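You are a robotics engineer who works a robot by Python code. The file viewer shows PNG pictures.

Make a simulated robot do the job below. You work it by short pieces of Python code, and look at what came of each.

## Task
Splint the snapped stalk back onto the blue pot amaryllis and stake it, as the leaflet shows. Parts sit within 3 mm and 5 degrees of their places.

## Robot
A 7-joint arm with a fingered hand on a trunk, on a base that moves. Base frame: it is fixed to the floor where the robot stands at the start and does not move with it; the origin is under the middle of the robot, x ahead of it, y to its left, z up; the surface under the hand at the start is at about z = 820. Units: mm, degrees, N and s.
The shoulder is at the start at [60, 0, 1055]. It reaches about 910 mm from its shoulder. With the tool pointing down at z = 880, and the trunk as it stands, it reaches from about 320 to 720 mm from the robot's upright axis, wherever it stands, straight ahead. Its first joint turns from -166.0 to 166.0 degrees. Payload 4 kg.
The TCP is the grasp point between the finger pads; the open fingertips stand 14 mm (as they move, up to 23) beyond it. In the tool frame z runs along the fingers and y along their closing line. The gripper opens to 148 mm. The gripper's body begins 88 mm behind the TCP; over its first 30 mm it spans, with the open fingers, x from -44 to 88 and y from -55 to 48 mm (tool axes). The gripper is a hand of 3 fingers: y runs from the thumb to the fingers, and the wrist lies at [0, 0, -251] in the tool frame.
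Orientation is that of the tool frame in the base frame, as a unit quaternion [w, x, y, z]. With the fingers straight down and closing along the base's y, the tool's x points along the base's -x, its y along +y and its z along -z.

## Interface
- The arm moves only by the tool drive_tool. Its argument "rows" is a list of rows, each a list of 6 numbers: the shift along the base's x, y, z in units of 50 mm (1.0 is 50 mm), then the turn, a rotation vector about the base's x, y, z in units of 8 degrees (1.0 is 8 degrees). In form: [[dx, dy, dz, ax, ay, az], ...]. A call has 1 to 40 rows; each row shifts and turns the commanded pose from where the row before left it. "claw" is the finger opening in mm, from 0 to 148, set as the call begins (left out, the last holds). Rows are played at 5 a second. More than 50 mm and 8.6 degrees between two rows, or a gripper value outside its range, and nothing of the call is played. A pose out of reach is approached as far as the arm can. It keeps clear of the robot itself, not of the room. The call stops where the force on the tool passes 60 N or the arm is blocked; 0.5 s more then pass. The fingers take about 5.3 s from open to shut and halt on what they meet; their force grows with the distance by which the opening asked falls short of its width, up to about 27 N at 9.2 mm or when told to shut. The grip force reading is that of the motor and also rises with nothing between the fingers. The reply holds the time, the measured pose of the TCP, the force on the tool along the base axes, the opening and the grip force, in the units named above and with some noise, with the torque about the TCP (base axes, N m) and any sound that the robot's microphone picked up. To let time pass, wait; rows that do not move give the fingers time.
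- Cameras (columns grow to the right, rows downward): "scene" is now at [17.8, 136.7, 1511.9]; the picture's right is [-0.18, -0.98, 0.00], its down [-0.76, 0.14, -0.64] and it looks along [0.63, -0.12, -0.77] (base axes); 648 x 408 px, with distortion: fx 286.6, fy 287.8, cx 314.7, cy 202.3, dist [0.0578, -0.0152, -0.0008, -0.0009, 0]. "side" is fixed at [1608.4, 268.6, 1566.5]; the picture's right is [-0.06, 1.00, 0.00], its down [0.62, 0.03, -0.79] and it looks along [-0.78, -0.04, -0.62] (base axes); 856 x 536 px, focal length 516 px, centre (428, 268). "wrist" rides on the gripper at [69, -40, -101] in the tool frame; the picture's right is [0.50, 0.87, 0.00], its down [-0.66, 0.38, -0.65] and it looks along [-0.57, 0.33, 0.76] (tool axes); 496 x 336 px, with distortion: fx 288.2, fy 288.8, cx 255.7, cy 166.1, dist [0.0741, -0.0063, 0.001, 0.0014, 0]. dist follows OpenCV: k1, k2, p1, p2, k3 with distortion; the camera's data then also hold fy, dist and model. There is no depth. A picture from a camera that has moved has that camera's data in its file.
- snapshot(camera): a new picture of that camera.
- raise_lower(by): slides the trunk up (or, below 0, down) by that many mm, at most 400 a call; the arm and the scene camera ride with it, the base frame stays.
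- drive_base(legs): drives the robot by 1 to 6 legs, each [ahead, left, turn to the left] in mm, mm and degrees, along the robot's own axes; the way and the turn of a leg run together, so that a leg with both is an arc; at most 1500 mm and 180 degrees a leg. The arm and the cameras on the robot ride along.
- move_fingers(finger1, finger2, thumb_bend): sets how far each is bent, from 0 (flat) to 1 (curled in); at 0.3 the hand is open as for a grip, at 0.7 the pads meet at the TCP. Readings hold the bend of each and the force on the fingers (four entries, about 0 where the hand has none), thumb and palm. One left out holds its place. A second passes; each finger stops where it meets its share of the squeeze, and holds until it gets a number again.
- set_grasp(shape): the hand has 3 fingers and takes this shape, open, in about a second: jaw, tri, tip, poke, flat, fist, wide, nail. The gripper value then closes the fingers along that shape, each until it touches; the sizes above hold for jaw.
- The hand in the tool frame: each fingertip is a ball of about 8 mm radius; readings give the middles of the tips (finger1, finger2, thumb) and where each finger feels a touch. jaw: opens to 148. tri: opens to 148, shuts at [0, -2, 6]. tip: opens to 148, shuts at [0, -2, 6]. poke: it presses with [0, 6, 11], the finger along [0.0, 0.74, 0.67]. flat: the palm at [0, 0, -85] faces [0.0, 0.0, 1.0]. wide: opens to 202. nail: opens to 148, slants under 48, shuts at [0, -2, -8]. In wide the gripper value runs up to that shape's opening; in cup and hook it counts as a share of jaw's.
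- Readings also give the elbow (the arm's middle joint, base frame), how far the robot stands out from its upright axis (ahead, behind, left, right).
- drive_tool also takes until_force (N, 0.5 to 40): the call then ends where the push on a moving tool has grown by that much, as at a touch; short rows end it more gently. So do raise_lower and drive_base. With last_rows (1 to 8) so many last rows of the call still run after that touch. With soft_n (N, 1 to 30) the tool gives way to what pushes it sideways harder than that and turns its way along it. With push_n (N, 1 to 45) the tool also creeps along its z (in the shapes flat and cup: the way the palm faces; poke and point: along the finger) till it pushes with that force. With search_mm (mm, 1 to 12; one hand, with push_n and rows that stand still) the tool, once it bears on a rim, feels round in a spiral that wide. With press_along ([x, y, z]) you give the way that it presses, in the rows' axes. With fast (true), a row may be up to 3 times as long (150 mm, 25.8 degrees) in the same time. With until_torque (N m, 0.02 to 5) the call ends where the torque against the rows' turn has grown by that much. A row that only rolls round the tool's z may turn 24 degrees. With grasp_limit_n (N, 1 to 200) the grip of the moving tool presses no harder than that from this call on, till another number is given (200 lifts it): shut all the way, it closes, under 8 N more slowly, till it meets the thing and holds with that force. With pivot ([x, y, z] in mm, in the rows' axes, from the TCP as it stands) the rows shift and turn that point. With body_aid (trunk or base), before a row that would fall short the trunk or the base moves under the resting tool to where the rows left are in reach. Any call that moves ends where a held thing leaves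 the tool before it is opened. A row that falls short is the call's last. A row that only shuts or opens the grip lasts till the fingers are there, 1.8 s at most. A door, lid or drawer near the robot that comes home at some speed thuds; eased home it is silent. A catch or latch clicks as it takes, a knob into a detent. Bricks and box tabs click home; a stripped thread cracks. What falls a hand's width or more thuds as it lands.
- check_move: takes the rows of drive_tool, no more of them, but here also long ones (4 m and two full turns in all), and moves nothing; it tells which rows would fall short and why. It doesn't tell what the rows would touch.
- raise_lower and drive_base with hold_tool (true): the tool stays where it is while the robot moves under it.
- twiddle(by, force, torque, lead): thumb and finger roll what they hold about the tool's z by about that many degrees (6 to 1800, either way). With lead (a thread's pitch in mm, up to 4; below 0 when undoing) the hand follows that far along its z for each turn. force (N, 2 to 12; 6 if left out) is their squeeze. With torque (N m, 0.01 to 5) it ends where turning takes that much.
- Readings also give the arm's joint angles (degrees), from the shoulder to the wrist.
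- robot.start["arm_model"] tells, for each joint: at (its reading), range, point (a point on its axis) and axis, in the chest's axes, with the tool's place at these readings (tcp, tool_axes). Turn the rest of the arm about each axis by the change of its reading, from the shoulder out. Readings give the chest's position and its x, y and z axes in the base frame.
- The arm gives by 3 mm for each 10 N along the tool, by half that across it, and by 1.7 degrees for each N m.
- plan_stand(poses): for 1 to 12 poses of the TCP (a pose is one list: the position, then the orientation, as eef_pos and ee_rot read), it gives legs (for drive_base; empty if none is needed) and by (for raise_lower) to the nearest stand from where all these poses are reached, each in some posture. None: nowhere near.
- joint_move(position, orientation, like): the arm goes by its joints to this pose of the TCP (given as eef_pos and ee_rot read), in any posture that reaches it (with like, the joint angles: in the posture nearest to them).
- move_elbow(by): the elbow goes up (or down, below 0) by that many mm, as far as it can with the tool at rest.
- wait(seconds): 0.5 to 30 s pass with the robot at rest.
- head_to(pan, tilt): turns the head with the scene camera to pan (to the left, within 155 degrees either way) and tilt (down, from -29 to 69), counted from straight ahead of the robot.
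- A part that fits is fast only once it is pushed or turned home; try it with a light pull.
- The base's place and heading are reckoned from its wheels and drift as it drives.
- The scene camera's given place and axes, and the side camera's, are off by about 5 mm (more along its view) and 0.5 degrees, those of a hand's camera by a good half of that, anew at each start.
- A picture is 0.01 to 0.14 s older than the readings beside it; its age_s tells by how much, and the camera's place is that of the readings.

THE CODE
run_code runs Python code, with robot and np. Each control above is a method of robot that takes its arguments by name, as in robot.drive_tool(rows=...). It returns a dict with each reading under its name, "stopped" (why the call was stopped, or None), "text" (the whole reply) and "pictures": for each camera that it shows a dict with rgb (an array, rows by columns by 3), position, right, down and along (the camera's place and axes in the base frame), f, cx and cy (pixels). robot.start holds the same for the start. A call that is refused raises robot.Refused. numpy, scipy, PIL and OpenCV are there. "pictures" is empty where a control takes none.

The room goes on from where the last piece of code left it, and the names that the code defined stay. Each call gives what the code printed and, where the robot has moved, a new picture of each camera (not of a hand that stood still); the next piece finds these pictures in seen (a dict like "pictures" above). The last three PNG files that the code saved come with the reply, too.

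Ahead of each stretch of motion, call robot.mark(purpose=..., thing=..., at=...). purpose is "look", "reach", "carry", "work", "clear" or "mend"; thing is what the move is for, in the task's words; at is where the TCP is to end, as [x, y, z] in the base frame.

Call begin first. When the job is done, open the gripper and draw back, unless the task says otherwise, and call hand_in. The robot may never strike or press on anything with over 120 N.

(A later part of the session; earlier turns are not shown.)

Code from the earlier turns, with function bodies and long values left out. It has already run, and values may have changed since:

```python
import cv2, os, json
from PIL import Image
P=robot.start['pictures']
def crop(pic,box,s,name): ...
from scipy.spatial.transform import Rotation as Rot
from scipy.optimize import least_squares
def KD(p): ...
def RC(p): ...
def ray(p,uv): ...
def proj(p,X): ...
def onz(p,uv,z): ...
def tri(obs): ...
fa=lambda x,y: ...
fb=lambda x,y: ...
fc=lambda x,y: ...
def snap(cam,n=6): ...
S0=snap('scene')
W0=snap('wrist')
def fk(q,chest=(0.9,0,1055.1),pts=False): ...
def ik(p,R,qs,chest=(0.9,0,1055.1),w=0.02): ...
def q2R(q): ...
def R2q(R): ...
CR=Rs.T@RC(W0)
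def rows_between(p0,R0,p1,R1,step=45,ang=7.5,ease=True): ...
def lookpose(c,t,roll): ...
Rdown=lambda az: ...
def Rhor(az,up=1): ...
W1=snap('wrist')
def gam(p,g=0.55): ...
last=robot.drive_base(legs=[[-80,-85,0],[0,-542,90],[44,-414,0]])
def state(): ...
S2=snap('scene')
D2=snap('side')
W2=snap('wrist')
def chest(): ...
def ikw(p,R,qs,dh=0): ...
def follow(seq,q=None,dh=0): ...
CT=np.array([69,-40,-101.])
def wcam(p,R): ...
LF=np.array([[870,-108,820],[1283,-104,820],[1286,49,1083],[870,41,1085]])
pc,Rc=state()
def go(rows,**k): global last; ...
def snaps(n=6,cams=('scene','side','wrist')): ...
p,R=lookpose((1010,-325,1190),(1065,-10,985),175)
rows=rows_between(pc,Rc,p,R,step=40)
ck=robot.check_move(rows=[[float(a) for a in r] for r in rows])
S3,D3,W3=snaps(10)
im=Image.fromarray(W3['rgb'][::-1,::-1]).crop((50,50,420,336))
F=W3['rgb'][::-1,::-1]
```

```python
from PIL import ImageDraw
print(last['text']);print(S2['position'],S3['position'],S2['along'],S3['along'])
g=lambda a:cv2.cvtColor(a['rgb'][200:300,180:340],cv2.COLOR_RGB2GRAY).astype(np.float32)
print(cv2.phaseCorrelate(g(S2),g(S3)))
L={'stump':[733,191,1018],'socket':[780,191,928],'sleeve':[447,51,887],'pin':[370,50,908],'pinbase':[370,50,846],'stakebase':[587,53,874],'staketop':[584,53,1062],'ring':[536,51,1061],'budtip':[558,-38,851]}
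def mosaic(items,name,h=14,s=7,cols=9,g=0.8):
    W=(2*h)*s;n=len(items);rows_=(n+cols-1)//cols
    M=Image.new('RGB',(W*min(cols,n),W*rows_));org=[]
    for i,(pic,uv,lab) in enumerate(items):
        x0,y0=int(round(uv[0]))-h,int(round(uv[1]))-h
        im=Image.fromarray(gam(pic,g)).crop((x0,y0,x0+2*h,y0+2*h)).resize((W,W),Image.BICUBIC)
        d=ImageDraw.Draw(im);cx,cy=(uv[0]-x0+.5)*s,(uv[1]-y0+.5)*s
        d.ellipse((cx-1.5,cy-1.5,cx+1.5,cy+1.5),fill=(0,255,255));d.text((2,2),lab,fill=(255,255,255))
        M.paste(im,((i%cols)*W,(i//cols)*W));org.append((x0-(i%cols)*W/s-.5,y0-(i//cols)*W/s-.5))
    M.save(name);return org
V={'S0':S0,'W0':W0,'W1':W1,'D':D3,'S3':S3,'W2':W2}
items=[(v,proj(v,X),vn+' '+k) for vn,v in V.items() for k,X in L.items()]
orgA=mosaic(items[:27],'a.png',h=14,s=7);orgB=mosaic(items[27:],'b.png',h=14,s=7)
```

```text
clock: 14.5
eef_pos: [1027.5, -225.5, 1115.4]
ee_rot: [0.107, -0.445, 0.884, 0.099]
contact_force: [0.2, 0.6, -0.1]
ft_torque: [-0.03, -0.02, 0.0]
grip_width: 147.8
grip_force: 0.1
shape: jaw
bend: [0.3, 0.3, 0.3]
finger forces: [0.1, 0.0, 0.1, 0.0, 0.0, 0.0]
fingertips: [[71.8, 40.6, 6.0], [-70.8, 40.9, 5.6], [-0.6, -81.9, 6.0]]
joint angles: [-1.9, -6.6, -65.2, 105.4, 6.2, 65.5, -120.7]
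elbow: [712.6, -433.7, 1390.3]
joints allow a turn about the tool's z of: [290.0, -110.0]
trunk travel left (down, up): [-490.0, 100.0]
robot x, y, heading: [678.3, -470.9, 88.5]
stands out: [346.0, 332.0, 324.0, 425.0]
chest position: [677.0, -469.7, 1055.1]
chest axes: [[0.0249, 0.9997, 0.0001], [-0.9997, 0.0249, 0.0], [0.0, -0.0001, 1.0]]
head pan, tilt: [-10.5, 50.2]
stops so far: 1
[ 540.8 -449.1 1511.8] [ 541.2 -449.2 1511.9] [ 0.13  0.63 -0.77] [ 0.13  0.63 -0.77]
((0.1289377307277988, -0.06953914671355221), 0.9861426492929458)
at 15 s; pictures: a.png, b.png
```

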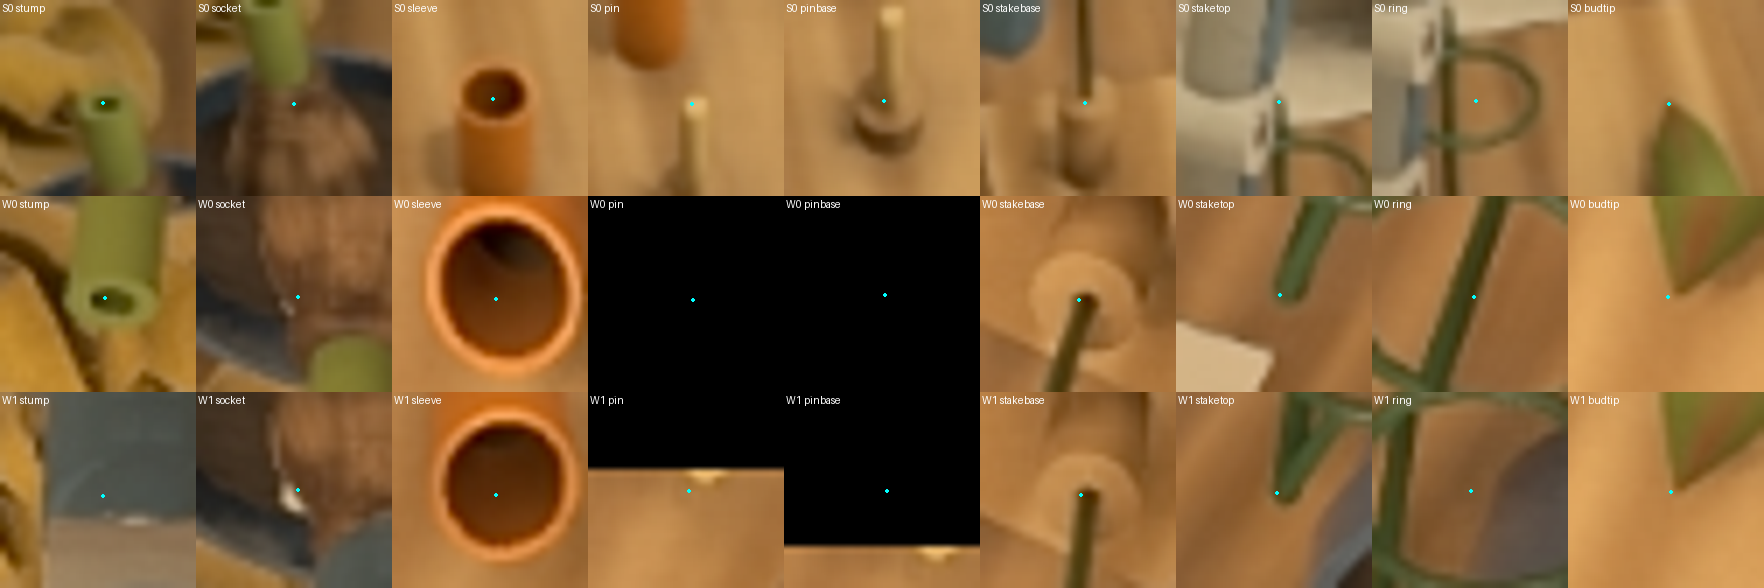

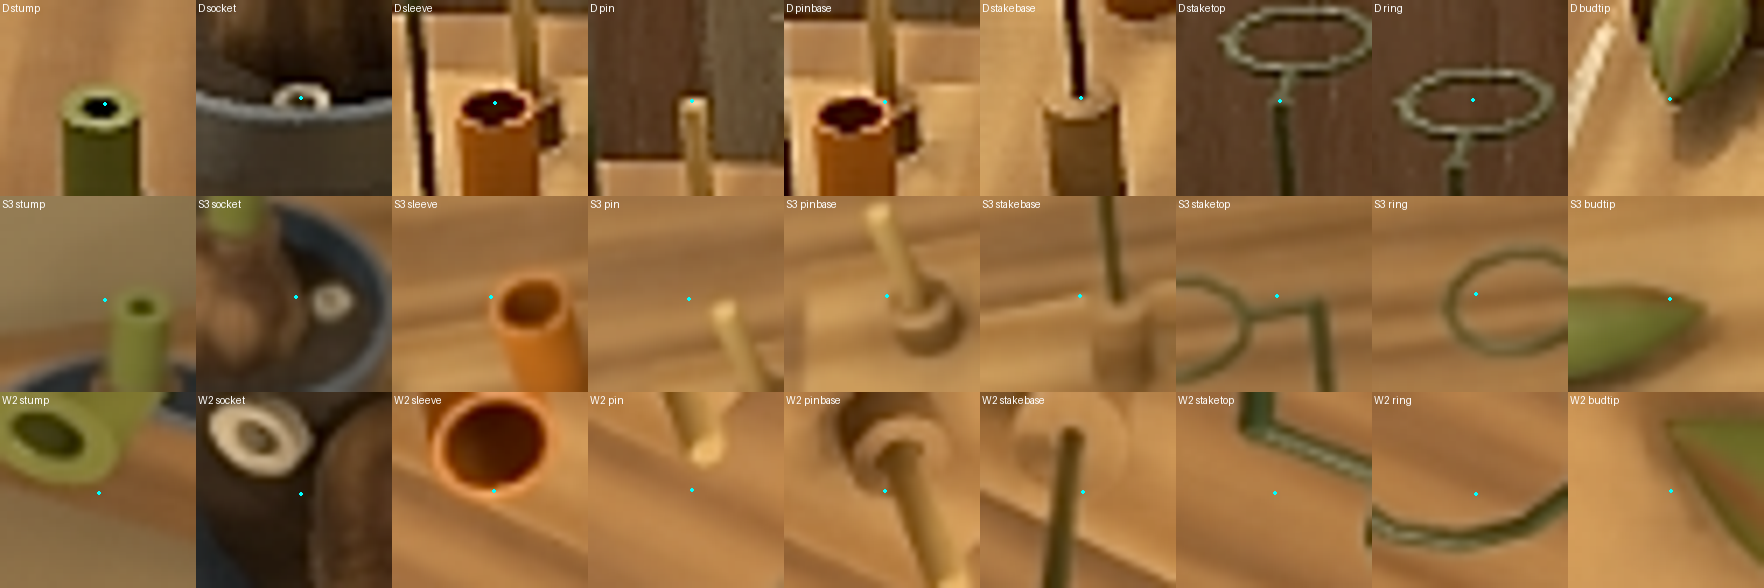

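```python
OBS=[]
names=list(L)
def addm(org,row,vn,picks,s=7,sig=0.3):
    for j,u in enumerate(picks):
        if u is None: continue
        o=org[row*9+j];OBS.append((vn,names[j],(o[0]+u[0]/s,o[1]+u[1]/s),sig*(2 if names[j] in('budtip',) else 1)))
addm(orgA,0,'S0',[(105,104),None,(494,94),(696,105),(887,113),(1085,109),(1280,102),(1478,99),(1668,101)])
addm(orgA,1,'W0',[(112,299),None,(503,289),None,None,(1084,303),(1289,293),None,(1679,297)])
addm(orgA,2,'W1',[None,None,(503,484),None,None,(1087,500),(1286,493),None,(1678,495)])
addm(orgB,0,'D',[(101,107),(301,102),(494,107),(693,103),None,(1080,102),(1281,100),(1476,101),(1673,104)])
addm(orgB,1,'S3',[(141,307),(332,301),(531,304),(724,311),(923,307),(1118,310),(1316,305),(1519,302),(1707,310)])
addm(orgB,2,'W2',[(48,436),(258,437),(493,444),(707,452),(899,453),(1071,437),(1254,429),None,(1663,424)])
OBS.append(('W2','ring',(40+881/4-.5,671/4-.5),0.4));OBS.append(('W0','ring',fc(513,607),0.4))
VW={'S0':(S0,'scene',0),'W0':(W0,'wrist',0),'W1':(W1,'wrist',1),'D':(D3,'side',0),'S3':(S3,'scene',2),'W2':(W2,'wrist',2)}
CUR=2
def corr(pic,typ,stand,par,vn=None):
    m=par[typ];R=RC(pic);pos=np.array(pic['position'])+R@m[:3];R=R@Rot.from_rotvec(np.radians(m[3:6])).as_matrix()
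    if stand!=CUR:
        d=par['d%d'%stand];Z=Rot.from_euler('z',d[2],degrees=True).as_matrix();c=np.array([550,50,0.])
        pos=Z@(pos-c)+c+[d[0],d[1],0];R=Z@R
    if vn is not None and 'v'+vn in par:
        e=par['v'+vn];pos=pos+e[:3];R=Rot.from_rotvec(np.radians(e[3:])).as_matrix()@R
    c=dict(pic);c.update(position=pos,right=R[:,0],down=R[:,1],along=R[:,2]);return c
EXTRA=[];TOOLPTS={}
def BA(verbose=True):
    global PAR
    pri={'wrist':[2,2,3,.3,.3,.3],'scene':[4,4,6,.5,.5,.5],'side':[4,4,6,.5,.5,.5],'d0':[20,20,2],'d1':[20,20,2]}
    for vn,(pic,typ,st) in VW.items():
        if typ!='side': pri['v'+vn]=[.3,.3,.3,.04,.04,.04]
    lm=sorted({o[1] for o in OBS})
    keys=list(pri)+lm;x0=np.concatenate([np.zeros(len(pri[k])) for k in pri]+[np.array(L[k],float) for k in lm])
    sz=[len(pri[k]) for k in pri]+[3]*len(lm);ix=np.r_[0,np.cumsum(sz)]
    un=lambda x:{k:x[ix[i]:ix[i+1]] for i,k in enumerate(keys)}
    by={vn:[o for o in OBS if o[0]==vn] for vn in VW}
    def res(x,show=False):
        par=un(x);r=[par[k]/np.array(pri[k]) for k in pri];r.append((par['d0']-par['d1'])/[2,2,.2])
        for vn,(pic,typ,st) in VW.items():
            if not by[vn]: continue
            c=corr(pic,typ,st,par,vn)
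            X=[pic['tcp']+pic['R']@par[o[1]] if o[1].startswith('T') else par[o[1]] for o in by[vn]]
            e=proj(c,X).reshape(-1,2)-np.array([o[2] for o in by[vn]])
            if show: print(vn,{o[1]:ee.round(1).tolist() for o,ee in zip(by[vn],e)})
            r.append((e/np.array([o[3] for o in by[vn]]).reshape(-1,1)).ravel())
        for f in EXTRA: r.append(np.atleast_1d(f(par)))
        return np.concatenate(r)
    s=least_squares(res,x0,loss='soft_l1',f_scale=2);PAR=un(s.x)
    sd=un(np.sqrt(np.diag(np.linalg.pinv(s.jac.T@s.jac))))
    if verbose: res(s.x,True)
    for k in keys:
        if k[0]!='v': print(k,PAR[k],'+-',sd[k])
    for k in lm: L[k]=PAR[k].copy()
BA()
```

```text
S0 {'stump': [0.3, 0.0], 'sleeve': [0.3, 0.3], 'pin': [0.1, 0.1], 'pinbase': [-0.0, -0.2], 'stakebase': [0.3, -1.3], 'staketop': [-0.1, -0.1], 'ring': [-0.4, 0.1], 'budtip': [-0.0, 0.0]}
W0 {'stump': [0.1, 0.4], 'sleeve': [0.1, 0.1], 'stakebase': [0.3, -0.4], 'staketop': [-0.0, -0.1], 'budtip': [0.0, -0.0], 'ring': [-0.3, 0.1]}
W1 {'sleeve': [-0.1, 0.3], 'stakebase': [0.1, -0.5], 'staketop': [0.0, 0.0], 'budtip': [0.2, -0.3]}
D {'stump': [0.2, -0.0], 'socket': [-0.0, 0.0], 'sleeve': [0.1, 0.1], 'pin': [-0.0, -0.1], 'stakebase': [-0.0, -0.2], 'staketop': [-0.0, 0.0], 'ring': [-0.1, 0.2], 'budtip': [-0.3, -0.1]}
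S3 {'stump': [0.2, 0.2], 'socket': [-0.2, 0.2], 'sleeve': [-0.2, 0.3], 'pin': [-0.0, -0.1], 'pinbase': [-0.8, 0.3], 'stakebase': [0.0, -0.9], 'staketop': [0.2, -0.1], 'ring': [0.0, 0.2], 'budtip': [0.3, -0.5]}
W2 {'stump': [0.1, -0.1], 'socket': [-0.1, 0.1], 'sleeve': [0.2, 0.0], 'pin': [-0.1, -0.1], 'pinbase': [-0.3, -0.0], 'stakebase': [-0.4, -0.2], 'staketop': [0.0, 0.1], 'budtip': [-0.1, -0.1], 'ring': [0.1, 0.3]}
wrist [-0.47  1.    1.78  0.33 -0.27  0.11] +- [1.79 1.88 2.62 0.19 0.15 0.14]
scene [ 2.13  1.91 -5.84 -0.09 -0.18  0.17] +- [2.64 2.77 3.61 0.22 0.18 0.16]
side [ 0.93  0.52  1.53  0.11 -0.06 -0.15] +- [3.42 3.42 5.33 0.18 0.15 0.22]
d0 [13.12 -9.62 -0.28] +- [3.64 3.18 0.19]
d1 [12.8  -8.93 -0.35] +- [3.69 3.1  0.24]
budtip [569.43 -47.97 849.5 ] +- [2.06 2.65 3.62]
pin [378.7   39.9  906.79] +- [2.47 3.03 3.52]
pinbase [376.95  41.07 841.04] +- [2.51 3.13 3.84]
ring [ 547.64   41.07 1060.68] +- [1.97 2.7  2.73]
sleeve [458.2   40.75 885.74] +- [2.15 2.91 3.47]
socket [792.48 180.09 927.19] +- [2.36 2.67 2.96]
stakebase [598.93  42.24 873.55] +- [2.01 2.67 3.35]
staketop [ 594.82   42.53 1062.19] +- [1.93 2.63 2.68]
stump [ 745.27  179.27 1017.52] +- [2.23 2.72 2.77]
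at 15 s; pictures: none, as the robot has not moved
```

```python
from scipy.interpolate import PchipInterpolator, CubicSpline
from scipy.spatial.transform import Slerp
def plan(wps,step=44,ang=7.8,start=None,ease=0.6):
    wps=[start or state()]+[(np.array(p,float),R) for p,R in wps]
    Ps=np.array([w[0] for w in wps]);Rs_=Rot.from_matrix([w[1] for w in wps])
    d=[max(np.linalg.norm(Ps[i+1]-Ps[i])/step,np.degrees((Rs_[i+1]*Rs_[i].inv()).magnitude())/ang,1e-3) for i in range(len(wps)-1)]
    s=np.r_[0,np.cumsum(d)];fp=PchipInterpolator(s,Ps);fr=Slerp(s,Rs_)
    n=max(1,int(np.ceil(s[-1])))
    while True:
        w=np.ones(n)
        if n>=4: w[0]=ease;w[-1]=ease*.7;w[-2]=.8
        t=np.clip(np.r_[0,np.cumsum(w)]/w.sum()*s[-1],0,s[-1]);P_=fp(t);R_=fr(t)
        dp=np.diff(P_,axis=0);rv=np.degrees((R_[1:]*R_[:-1].inv()).as_rotvec())
        if np.linalg.norm(dp,axis=1).max()<=min(49.5,step*1.12) and np.linalg.norm(rv,axis=1).max()<=min(8.5,ang*1.08): break
        n+=1
    plan.P,plan.R=P_,R_.as_matrix()
    return np.c_[dp/50,rv/8].tolist()
def stakepts(top=None,ring=None,base=None):
    top=L['staketop'] if top is None else top;ring=L['ring'] if ring is None else ring;base=L['stakebase'] if base is None else base
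    return np.r_[np.linspace(base,top,30),np.linspace(top,ring,8)[:5],[ring+23*np.array([np.cos(a),np.sin(a),0]) for a in np.linspace(0,6.28,24)]]
def segd(X,a,b):
    a=np.array(a,float);b=np.array(b,float);t=np.clip((X-a)@(b-a)/((b-a)@(b-a)+1e-9),0,1);return np.linalg.norm(X-a-t[:,None]*(b-a),axis=1)
def handcaps(op):
    r=op/2+8;C=[([0,0,-115],[0,0,-135],56),([0,0,-150],[0,0,-220],46),([0,0,-251],[0,0,-251],65),([72,-42,-106],[74,-43,-112],22)]
    for a in np.radians([30,150,270]):
        u=np.array([np.cos(a),np.sin(a),0]);z=np.array([0,0,1.])
        ch=[u*35-z*90,u*(48+.3*r)-z*42,u*(r+16)-z*10,u*r+z*6]
        C+=[(ch[0],ch[1],13),(ch[1],ch[2],12),(ch[2],ch[3],9)]
    return C
def clear(X,op,Ps=None,Rs_=None):
    Ps=plan.P if Ps is None else Ps;Rs_=plan.R if Rs_ is None else Rs_
    return np.array([min((segd((X-p)@R,a,b)-r).min() for a,b,r in handcaps(op)) for p,R in zip(Ps,Rs_)]).round()
Rp=Rdown(-90);pc,Rc=state()
mid=Slerp([0,1],Rot.from_matrix([Rc,Rp]))(0.65).as_matrix()
tgt=[378.3,40.2,945]
rows=plan([([640,-160,1085],mid),([410,10,1005],Rp),(tgt,Rp)])
print(len(rows),clear(stakepts(),100));print(robot.check_move(rows=rows)['text'])
robot.mark(purpose="reach",thing="splint pin",at=[378,40,895])
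go(rows,claw=40)
S4,D4,W4=snaps()
crop(W4,(130,70,390,290),5,'a.png');crop(D4,(325,100,425,230),8,'b.png');crop(S4,(170,150,290,270),8,'c.png')
```

```text
19 [461. 442. 406. 362. 319. 278. 239. 202. 169. 139. 109.  80.  57.  51.  67.  42.  39.  55.  80.  91.]
every row is in reach
fingertips at the last pose, as now bent (base frame): [[340.0, -27.0, 938.0], [340.0, 115.0, 939.0], [463.0, 44.0, 939.0]]
clock: 18.8 | eef_pos: [380.4, 44.1, 942.6] | ee_rot: [0.003, -0.706, 0.708, 0.001] | contact_force: [-0.6, 0.6, 0.3] | ft_torque: [0.01, 0.02, 0.01] | grip_width: 39.3 | grip_force: 0.1 | bend: [0.59, 0.59, 0.59] | finger forces: [0.0, 0.0, 0.1, 0.0, 0.0, 0.0] | fingertips: [[24.7, 13.8, 6.0], [-24.7, 13.4, 5.7], [0.2, -27.5, 6.4]] | joint angles: [-24.4, 38.5, 16.7, 77.8, -11.8, 65.2, -48.8] | elbow: [579.5, -195.2, 1298.5] | joints allow a turn about the tool's z of: [260.0, -150.0] | stops so far: 1
at 19 s; pictures: scene, wrist, side, a.png, b.png, c.png
```

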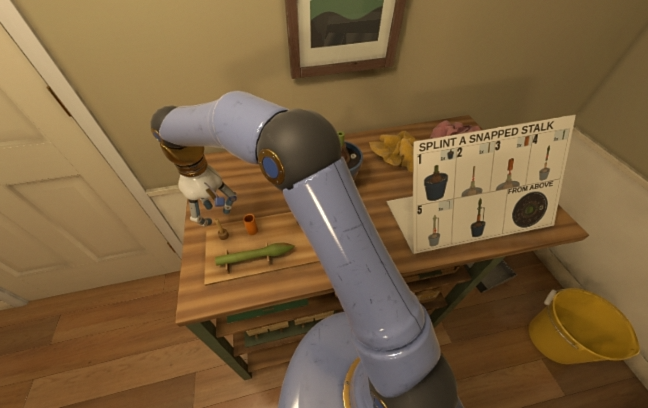

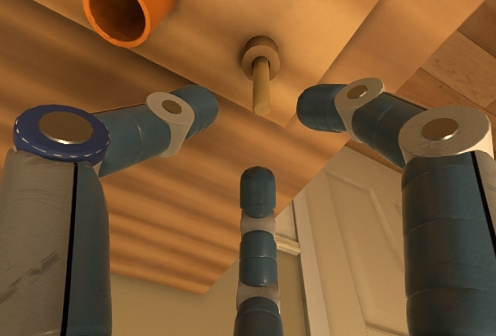

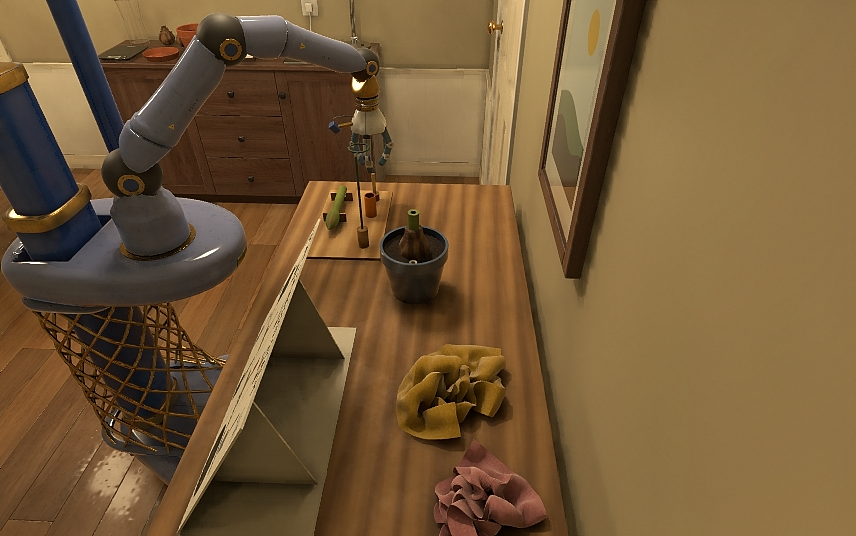

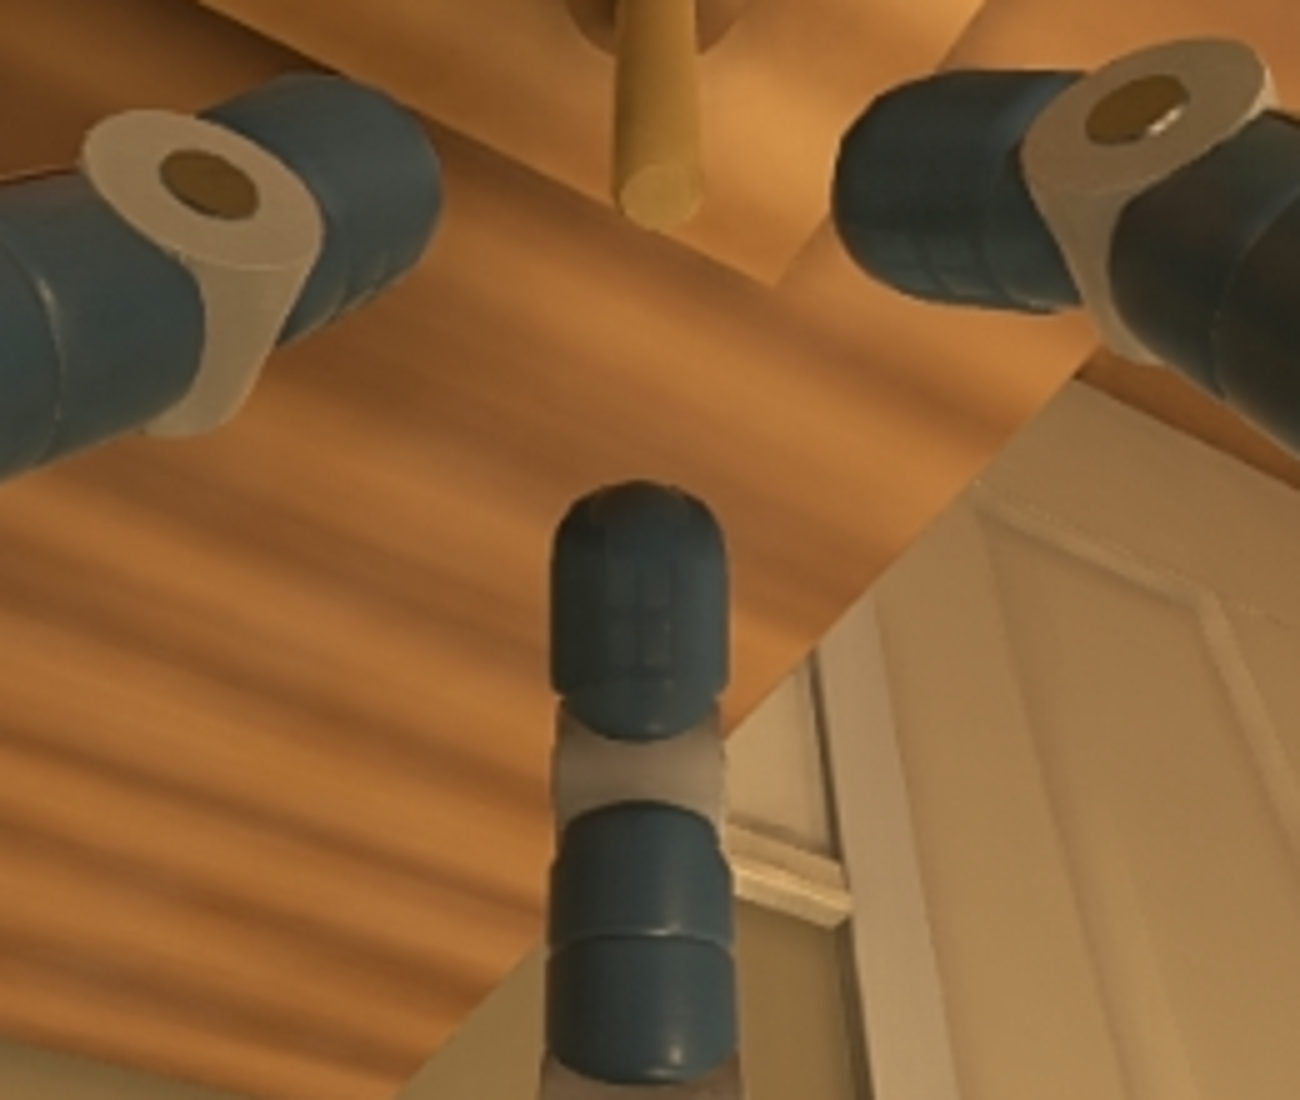

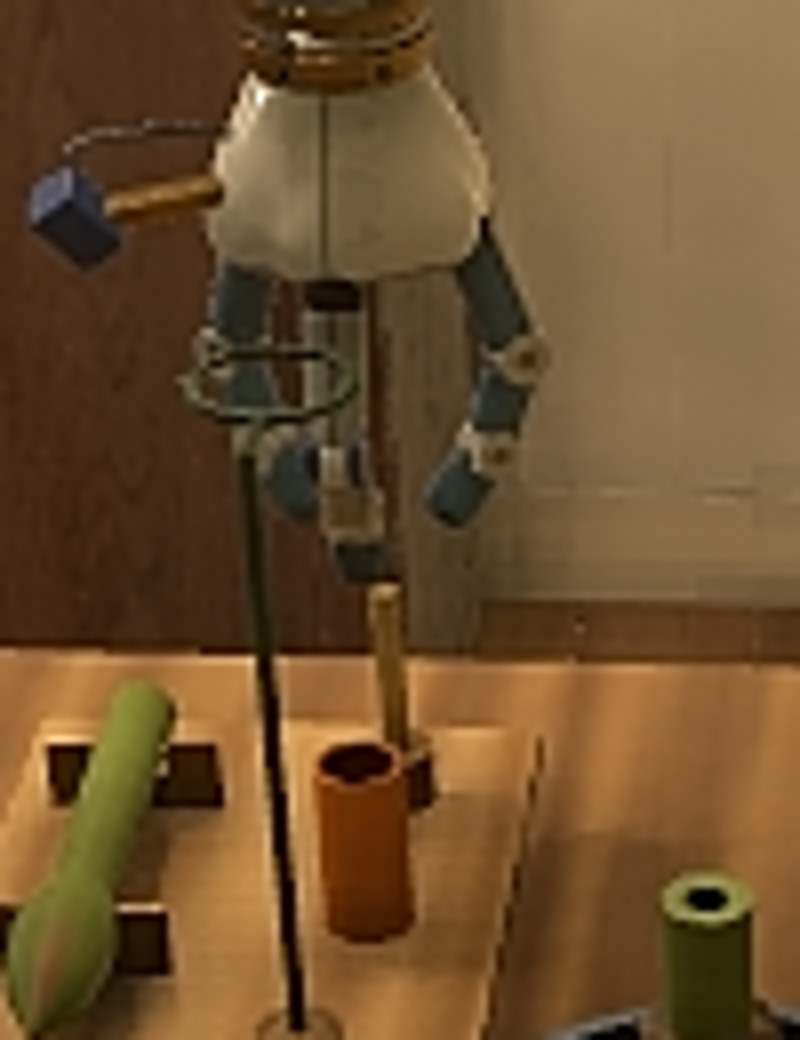

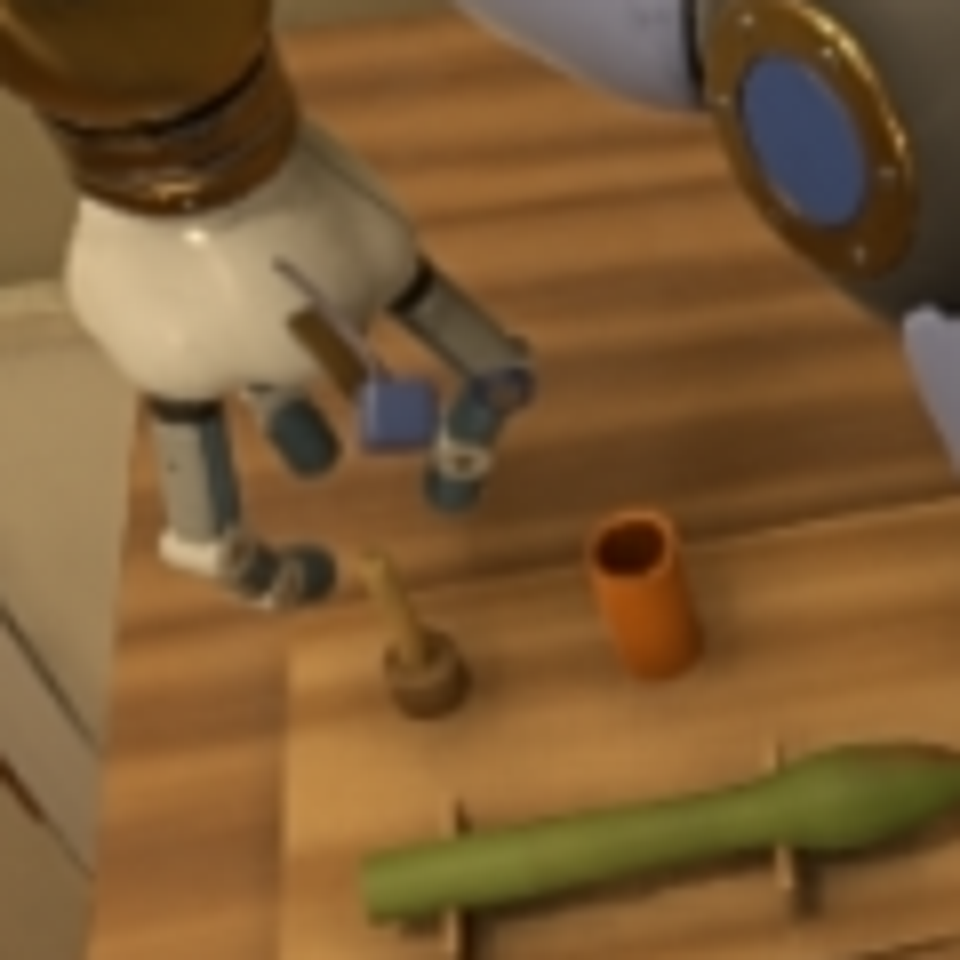

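```python
def cc(pic,typ): return corr(pic,typ,0 if typ=='side' else CUR,PAR)
def overlay(pic,typ,box,s,name,curves=(),pts=(),tips=True,g=0.8,rt=8.5):
    c=cc(pic,typ);im=Image.fromarray(gam(pic,g)).crop(box);im=im.resize((im.width*s,im.height*s),Image.BICUBIC);d=ImageDraw.Draw(im)
    f=lambda X:[tuple(u) for u in (proj(c,X).reshape(-1,2)-box[:2]+.5)*s]
    curves=list(curves);pts=list(pts)
    if tips:
        for t in pic['tips']:
            X=pic['tcp']+pic['R']@t;curves.append(circ(X,rt,X-c['position']));pts.append(X)
    for cv in curves: d.line(f(cv),fill=(0,255,255),width=1)
    for X in pts:
        u=f(X)[0];d.ellipse((u[0]-2,u[1]-2,u[0]+2,u[1]+2),fill=(255,0,255))
    if name: im.save(name)
    return im
def circ(c,r,n=(0,0,1),N=48):
    n=np.array(n,float);n/=np.linalg.norm(n);a=np.cross(n,[0.3,0.5,0.1]);a/=np.linalg.norm(a);b=np.cross(n,a);t=np.linspace(0,2*np.pi,N+1)
    return np.array(c)+r*(np.outer(np.cos(t),a)+np.outer(np.sin(t),b))
cv_=[circ(L['pin'],4),circ(L['pinbase'],12),circ(L['sleeve'],14.5),circ(L['sleeve'],12)]
overlay(W4,'wrist',(70,0,390,230),5,'a.png',cv_)
overlay(D4,'side',(335,125,415,225),10,'b.png',cv_)
overlay(S4,'scene',(180,180,270,250),10,'c.png',cv_)
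for p in (W0,W1,W2,W3,W4):
    if 'tcp' in p: print(p['R'].T@(p['position']-p['tcp']),np.degrees(Rot.from_matrix(CR.T@p['R'].T@RC(p)).as_rotvec()))
a=[robot.snapshot(camera='wrist')['pictures']['wrist'] for i in range(8)];print(np.array([np.r_[q['position'],q['along']*100] for q in a]))
```

```text
[  70.23  -40.   -100.2 ] [0.01 0.08 0.07]
[  66.57  -38.55 -101.22] [-0.05 -0.04  0.01]
[  69.42  -38.78 -101.39] [ 0.12  0.01 -0.21]
[[ 418.7   -26.   1043.7   -32.31   56.95  -75.58]
 [ 418.7   -26.   1043.7   -32.31   56.95  -75.58]
 [ 418.7   -26.   1043.7   -32.31   56.95  -75.58]
 [ 418.7   -26.   1043.7   -32.31   56.95  -75.58]
 [ 418.7   -26.   1043.7   -32.31   56.95  -75.58]
 [ 418.7   -26.   1043.7   -32.31   56.95  -75.58]
 [ 418.7   -26.   1043.7   -32.31   56.95  -75.58]
 [ 418.7   -26.   1043.7   -32.31   56.95  -75.58]]
at 19 s; pictures: a.png, b.png, c.png
```

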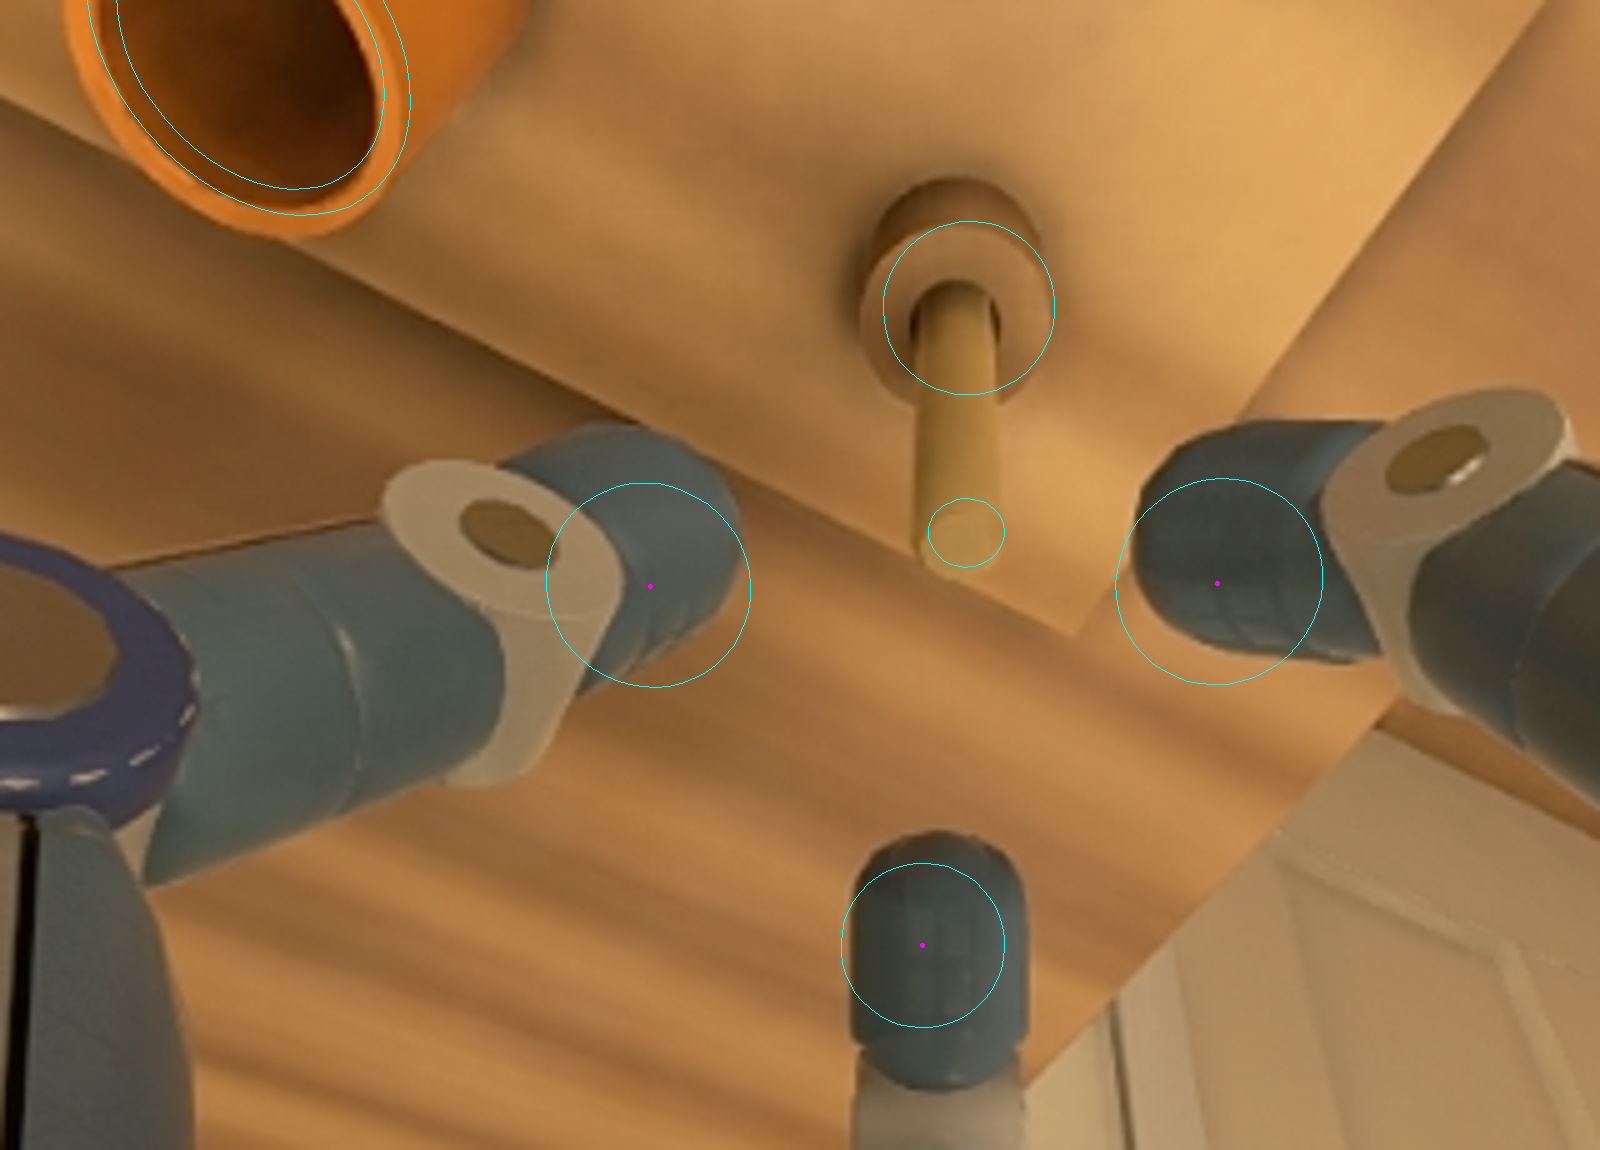

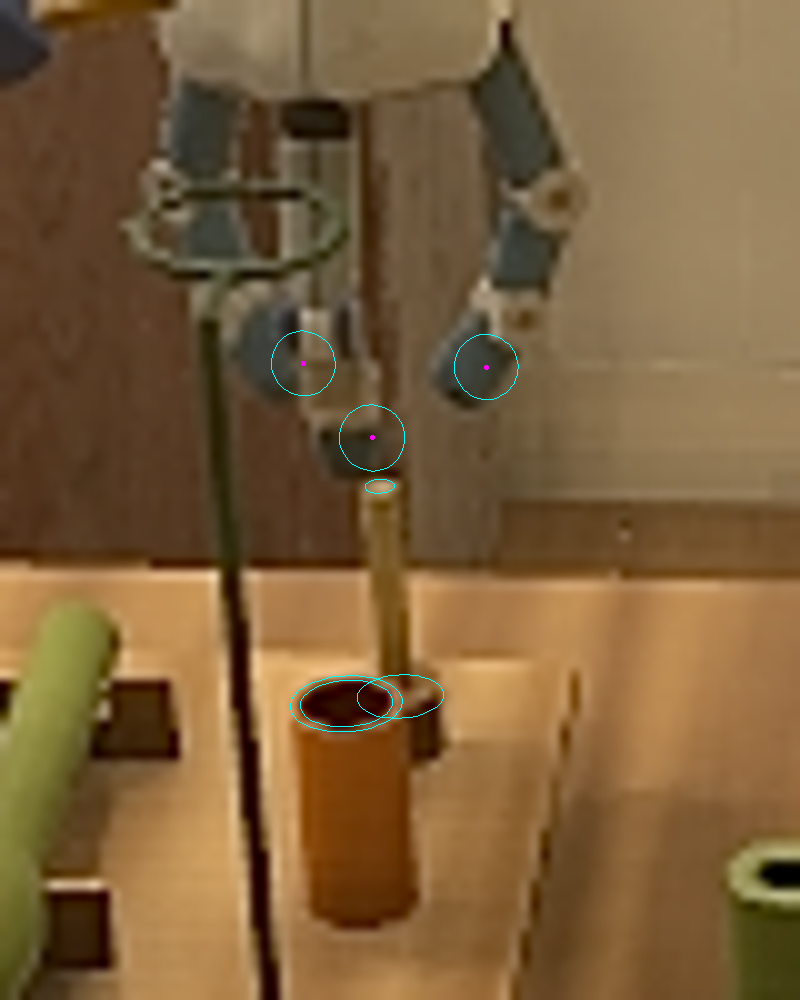

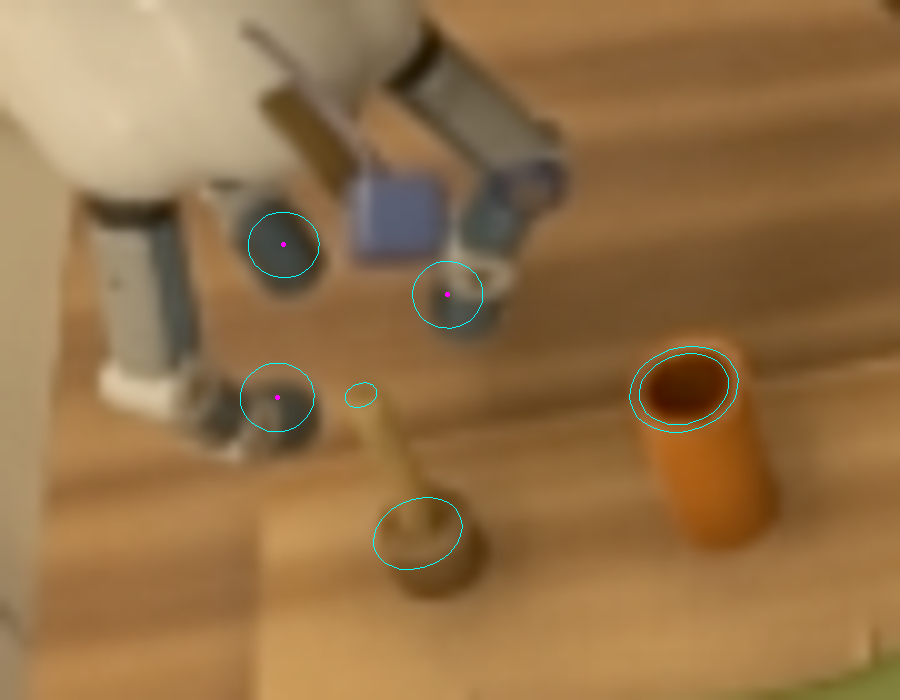

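```python
print(last['text'])
np.set_printoptions(precision=4)
for p in (S2,S3,S4): print(p['position'],p['right'],p['along'])
np.set_printoptions(precision=2)
def shift(a,b,box):
    g=lambda a:cv2.cvtColor(a['rgb'][box[1]:box[3],box[0]:box[2]],cv2.COLOR_RGB2GRAY).astype(np.float32)
    M=np.eye(2,3,dtype=np.float32);return cv2.findTransformECC(g(a),g(b),M,cv2.MOTION_TRANSLATION,(3,100,1e-6),None,1)[1][:,2]
for box in [(415,140,500,240),(60,150,170,330),(290,0,400,70)]: print(shift(S3,S4,box))
for box in [(60,150,170,330),(200,200,330,290)]: print('23',shift(S2,S3,box))
print('torso',shift(D3,D4,(5,255,110,310)),shift(D2,D4,(190,200,250,290)),shift(D3,D4,(190,200,250,290)))
c,A=chest();a,Bm=fk(last['joint angles'],(0,0,0));print(c+A@a,last['eef_pos'])
for p in (W0,W1,W2,W3,W4):
    R=RC(p)@CR.T;print(p['position']-R@CT,p.get('tcp'))
w=last['pictures'];print({k:v['position'] for k,v in w.items()},seen['wrist']['position'])
print(P['wrist']['position'],W0['position'],P['scene']['position'],S0['position'])
```

```text
clock: 18.8
eef_pos: [380.4, 44.1, 942.6]
ee_rot: [0.003, -0.706, 0.708, 0.001]
contact_force: [-0.6, 0.6, 0.3]
ft_torque: [0.01, 0.02, 0.01]
grip_width: 39.3
grip_force: 0.1
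shape: jaw
bend: [0.59, 0.59, 0.59]
finger forces: [0.0, 0.0, 0.1, 0.0, 0.0, 0.0]
fingertips: [[24.7, 13.8, 6.0], [-24.7, 13.4, 5.7], [0.2, -27.5, 6.4]]
joint angles: [-24.4, 38.5, 16.7, 77.8, -11.8, 65.2, -48.8]
elbow: [579.5, -195.2, 1298.5]
joints allow a turn about the tool's z of: [260.0, -150.0]
trunk travel left (down, up): [-490.0, 100.0]
robot x, y, heading: [678.3, -470.9, 88.5]
stands out: [568.0, 332.0, 364.0, 305.0]
chest position: [676.9, -469.6, 1055.1]
chest axes: [[0.0249, 0.9997, 0.0], [-0.9997, 0.0249, -0.0001], [-0.0001, 0.0, 1.0]]
head pan, tilt: [-10.5, 50.2]
stops so far: 1
[ 540.8 -449.1 1511.8] [ 0.9784 -0.2068  0.0005] [ 0.1328  0.6267 -0.7678]
[ 541.2 -449.2 1511.9] [ 0.9784 -0.2067  0.    ] [ 0.1324  0.6267 -0.7679]
[ 541.  -449.  1511.9] [ 0.9784 -0.2067  0.0001] [ 0.1325  0.6266 -0.768 ]
[0.21 0.06]
[-0.14 -0.08]
[ 0.15 -0.08]
23 [0.2  0.03]
23 [ 0.19 -0.08]
torso [ 0.15 -0.02] [ 0.07 -0.19] [ 0.22 -0.11]
[380.17  43.85 943.86] [380.4, 44.1, 942.6]
[ 391.02   68.24 1210.84] None
[ 391.1     2.87 1211.65] None
[ 616.62  -79.62 1211.09] [ 616.8  -78.3 1211.9]
[1027.8  -222.8  1116.49] [1027.5 -225.5 1115.4]
[379.28  43.5  942.82] [380.4  44.1 942.6]
{} [ 418.7  -26.  1043.7]
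[ 321.9   28.1 1311.7] [ 321.9   28.1 1311.7] [  17.8  136.7 1511.9] [  17.8  136.7 1511.9]
at 19 s; pictures: none, as the robot has not moved
```

```python
s_=0.6540;c_=np.sqrt(1-s_*s_);k_=np.sqrt(3)/2
CR=np.array([[.5,k_,0],[-k_*c_,.5*c_,-s_],[-k_*s_,.5*s_,c_]]).T;CT=np.array([69.28,-40,-100.8])
def toolof(w):
    R=RC(w)@CR.T;return np.array(w['position'])-R@CT,R
def state(): return toolof(robot.snapshot(camera='wrist')['pictures']['wrist'])
for tr in [(S2,D2,W2),(S3,D3,W3),(S4,D4,W4)]:
    for p in tr: p['tcp'],p['R']=toolof(tr[2])
from scipy.ndimage import map_coordinates, gaussian_filter
def edges(pic,U,N,rng=3,sm=0.6):
    im=gaussian_filter(pic['rgb'].astype(float),(sm,sm,0));t=np.arange(-rng,rng+.01,.125)
    Q=U[:,None,:]+t[None,:,None]*N[:,None,:]
    v=np.stack([map_coordinates(im[...,k],[Q[...,1],Q[...,0]],order=3,mode='nearest') for k in range(3)],-1)
    g=np.linalg.norm(np.gradient(v,axis=1),axis=2)*8;i=g.argmax(1);H,Wd=im.shape[:2]
    ok=(i>0)&(i<len(t)-1)&(U[:,0]>1)&(U[:,0]<Wd-2)&(U[:,1]>1)&(U[:,1]<H-2)
    return U+t[i][:,None]*N,g.max(1)*ok
def fitcurves(pic,cam,model,x0,rngs=(4,2,1.5),gmin=3,prior=None):
    x=np.array(x0,float)
    def UN(x):
        Us=[proj(cam,c).reshape(-1,2) for c in model(x)];T=np.concatenate([np.gradient(u,axis=0) for u in Us]);T/=np.linalg.norm(T,axis=1)[:,None]
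        return np.concatenate(Us),np.c_[T[:,1],-T[:,0]]
    for rg in rngs:
        U,N=UN(x);E,g=edges(pic,U,N,rg);ok=g>gmin
        s=least_squares(lambda x:np.r_[((UN(x)[0]-E)*N).sum(1)[ok],prior(x) if prior else []],x,loss='cauchy',f_scale=.3);x=s.x
    return x,round(float(np.median(abs(s.fun))),2),round(ok.mean(),2)
def arc(c,r,a0=0,a1=360,N=48):
    t=np.radians(np.linspace(a0,a1,N));return np.array(c)+r*np.c_[np.cos(t),np.sin(t),0*t]
def fitcirc(pic,typ,uv,z,r,arcs=((0,360),),rngs=(3,1.5,1.2)):
    cam=cc(pic,typ);c=onz(cam,uv,z)
    x,e,f=fitcurves(pic,cam,lambda x:[arc([x[0],x[1],z],x[2],*a) for a in arcs],[c[0],c[1],r],rngs)
    u=proj(cam,[x[0],x[1],z]);print('circle',x,e,f,u);return tuple(u)
ov=lambda box,s:(lambda x,y:(box[0]+x/s-.5,box[1]+y/s-.5))
fw,fd,fs=ov((70,0),5),ov((335,125),10),ov((180,180),10)
VW.update(W4=(W4,'wrist',2),D4=(D4,'side',0),S4=(S4,'scene',2))
u=fitcirc(W4,'wrist',proj(cc(W4,'wrist'),L['sleeve'])+[-3,3],886,12.5)
OBS+=[('W4','sleeve',u,.4),('W4','pin',fw(962,546),.4),('W4','pinbase',fw(957,319),.4)]
OBS+=[('W4','Tf2',fw(940,919),.5),('W4','Tth',fw(630,535),.7),('W4','Tf1',fw(1246,535),.7),('D4','Tf2',fd(468,376),.35),('D4','Tth',fd(353,443),.3),
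('S4','Tf2',fs(289,259),.4),('S4','Tth',fs(460,304),.4),('S4','Tf1',fs(283,417),.4),('S4','sleeve',fs(689,384),.3)]
OBS=[(a,b,c,(.7 if b in('stakebase','pinbase') and a[0]=='S' else d)) for a,b,c,d in OBS]
UF=np.array([[k_,.5,0],[-k_,.5,0],[0,-1,0]]);TF=np.cross([0,0,1],UF)
for k,t in zip(('Tf1','Tf2','Tth'),W4['tips']): L[k]=t
def tipc(par):
    X=np.array([par[k] for k in('Tf1','Tf2','Tth')]);r=(X*UF).sum(1);z=X[:,2]
    return np.r_[(X*TF).sum(1)/.1,(r-r.mean())/.3,(z-z.mean())/.3,(r.mean()-27.8)/1,(z.mean()-6)/1]
EXTRA[:]=[tipc]
BA()
```

```text
circle [458.88  42.76  12.53] 0.08 0.62 [117.68  13.96]
S0 {'stump': [0.4, -0.0], 'sleeve': [0.3, 0.1], 'pin': [0.2, 0.1], 'pinbase': [0.2, -1.0], 'stakebase': [0.4, -1.6], 'staketop': [-0.1, -0.2], 'ring': [-0.4, 0.1], 'budtip': [0.0, -0.1]}
W0 {'stump': [0.2, 0.3], 'sleeve': [0.2, 0.1], 'stakebase': [0.2, -0.2], 'staketop': [-0.0, -0.1], 'budtip': [0.0, -0.1], 'ring': [-0.3, 0.1]}
W1 {'sleeve': [-0.0, 0.3], 'stakebase': [0.0, -0.3], 'staketop': [0.0, -0.0], 'budtip': [0.2, -0.3]}
D {'stump': [0.2, -0.0], 'socket': [-0.0, 0.0], 'sleeve': [0.2, 0.1], 'pin': [0.0, -0.0], 'stakebase': [-0.1, -0.3], 'staketop': [-0.1, 0.1], 'ring': [-0.1, 0.2], 'budtip': [-0.4, -0.0]}
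S3 {'stump': [0.2, 0.1], 'socket': [-0.2, 0.2], 'sleeve': [-0.2, 0.1], 'pin': [-0.1, -0.1], 'pinbase': [-0.5, -0.1], 'stakebase': [0.1, -1.2], 'staketop': [0.1, -0.1], 'ring': [-0.1, 0.2], 'budtip': [0.2, -0.7]}
W2 {'stump': [0.1, -0.1], 'socket': [-0.1, 0.1], 'sleeve': [0.1, 0.1], 'pin': [0.1, -0.2], 'pinbase': [-0.3, -0.1], 'stakebase': [-0.5, -0.1], 'staketop': [0.0, 0.1], 'budtip': [-0.1, -0.1], 'ring': [0.1, 0.3]}
W4 {'sleeve': [0.1, -0.2], 'pin': [-0.1, 0.1], 'pinbase': [0.2, 0.0], 'Tf2': [-0.1, -0.1], 'Tth': [0.2, 0.5], 'Tf1': [-0.1, -0.1]}
D4 {'Tf2': [0.1, -0.5], 'Tth': [-0.1, 0.2]}
S4 {'Tf2': [-0.2, 0.1], 'Tth': [0.3, 0.2], 'Tf1': [-0.1, -0.1], 'sleeve': [-0.2, 0.0]}
wrist [ 0.05  4.22  4.19  0.13 -0.36  0.19] +- [0.46 0.76 1.22 0.1  0.1  0.12]
scene [-0.58  0.21 -4.27  0.03 -0.24  0.28] +- [2.14 2.29 2.19 0.18 0.16 0.13]
side [ 1.08  1.31  2.29  0.12  0.02 -0.19] +- [2.98 3.18 4.41 0.13 0.14 0.21]
d0 [ 6.64 -7.54 -0.39] +- [1.1  0.78 0.16]
d1 [ 6.15 -6.78 -0.49] +- [1.15 0.81 0.21]
Tf1 [25.31 14.61  6.15] +- [0.29 0.18 0.98]
Tf2 [-25.3   14.61   6.19] +- [0.32 0.2  0.98]
Tth [  0.01 -29.29   6.13] +- [0.1  0.33 0.98]
budtip [566.87 -43.13 851.17] +- [0.81 0.79 1.56]
pin [375.98  44.94 907.84] +- [0.4  0.5  1.27]
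pinbase [375.57  45.79 844.1 ] +- [0.58 0.77 2.14]
ring [ 545.3    45.56 1061.6 ] +- [0.62 0.64 1.16]
sleeve [456.    45.87 887.41] +- [0.51 0.49 1.2 ]
socket [789.97 183.6  929.38] +- [1.1  1.26 1.5 ]
stakebase [596.66  46.69 876.1 ] +- [0.74 0.73 1.33]
staketop [ 592.54   46.88 1063.22] +- [0.63 0.69 1.14]
stump [ 743.1   182.88 1019.35] +- [0.97 1.17 1.3 ]
at 19 s; pictures: none, as the robot has not moved
```

```python
def mv(wps,step=44,ang=7.8,hold=0,**k):
    go(plan(wps,step,ang)+[[0]*6]*hold,**k);p,R=state();print('   at',p,'err',p-np.array(wps[-1][0]),np.degrees(Rot.from_matrix(R@wps[-1][1].T).as_rotvec()))
robot.mark(purpose="reach",thing="splint pin",at=[376,45,896])
mv([([375.9,45.1,896],Rp)],step=14,claw=24)
go([[0]*6]*2,claw=0,grasp_limit_n=14)
S5,D5,W5=snaps();print(state()[0])
cv_=[circ(L['pin'],4.2),circ(L['pinbase'],13),circ(L['sleeve'],12.5)]
overlay(W5,'wrist',(130,20,390,260),5,'a.png',cv_)
```

```text
clock: 20.3 | eef_pos: [376.6, 44.7, 896.3] | ee_rot: [0.0, -0.707, 0.707, -0.002] | contact_force: [0.5, 0.5, 0.2] | ft_torque: [0.0, -0.01, 0.02] | grip_width: 24.0 | grip_force: 0.0 | bend: [0.64, 0.64, 0.63] | finger forces: [0.0, 0.0, 0.0, 0.1, 0.1, 0.1] | fingertips: [[16.7, 10.2, 6.0], [-17.1, 9.6, 6.0], [-0.1, -20.4, 5.5]] | joint angles: [-24.7, 42.5, 16.1, 79.5, -12.5, 59.9, -48.2] | elbow: [570.0, -180.9, 1279.6] | joints allow a turn about the tool's z of: [260.0, -150.0] | stops so far: 1
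   at [377.37  45.2  895.81] err [ 1.47  0.1  -0.19] [-0.12 -0.08 -0.03]
clock: 22.0 | eef_pos: [377.6, 46.1, 895.7] | ee_rot: [0.0, -0.707, 0.707, -0.002] | contact_force: [0.8, -0.1, -0.4] | mean force: [0.23, -0.27, 0.31] | ft_torque: [0.03, -0.02, 0.0] | grip_width: 6.4 | grip_force: 14.2 | bend: [0.69, 0.69, 0.68] | finger forces: [12.0, 11.8, 0.0, 0.0, 11.6, 0.0] | fingertips: [[8.7, 4.4, 5.2], [-8.8, 5.3, 5.5], [0.5, -9.2, 5.2]] | touch: [[5.4, 2.3, 5.5], [-4.1, 2.9, 5.5], [-0.1, -4.0, 4.9]] | joint angles: [-24.7, 42.5, 16.1, 79.4, -12.5, 59.9, -48.2] | elbow: [570.0, -180.9, 1279.6] | joints allow a turn about the tool's z of: [260.0, -150.0] | stops so far: 1
[375.54  44.68 897.2 ]
at 22 s; pictures: scene, wrist, side, a.png
```

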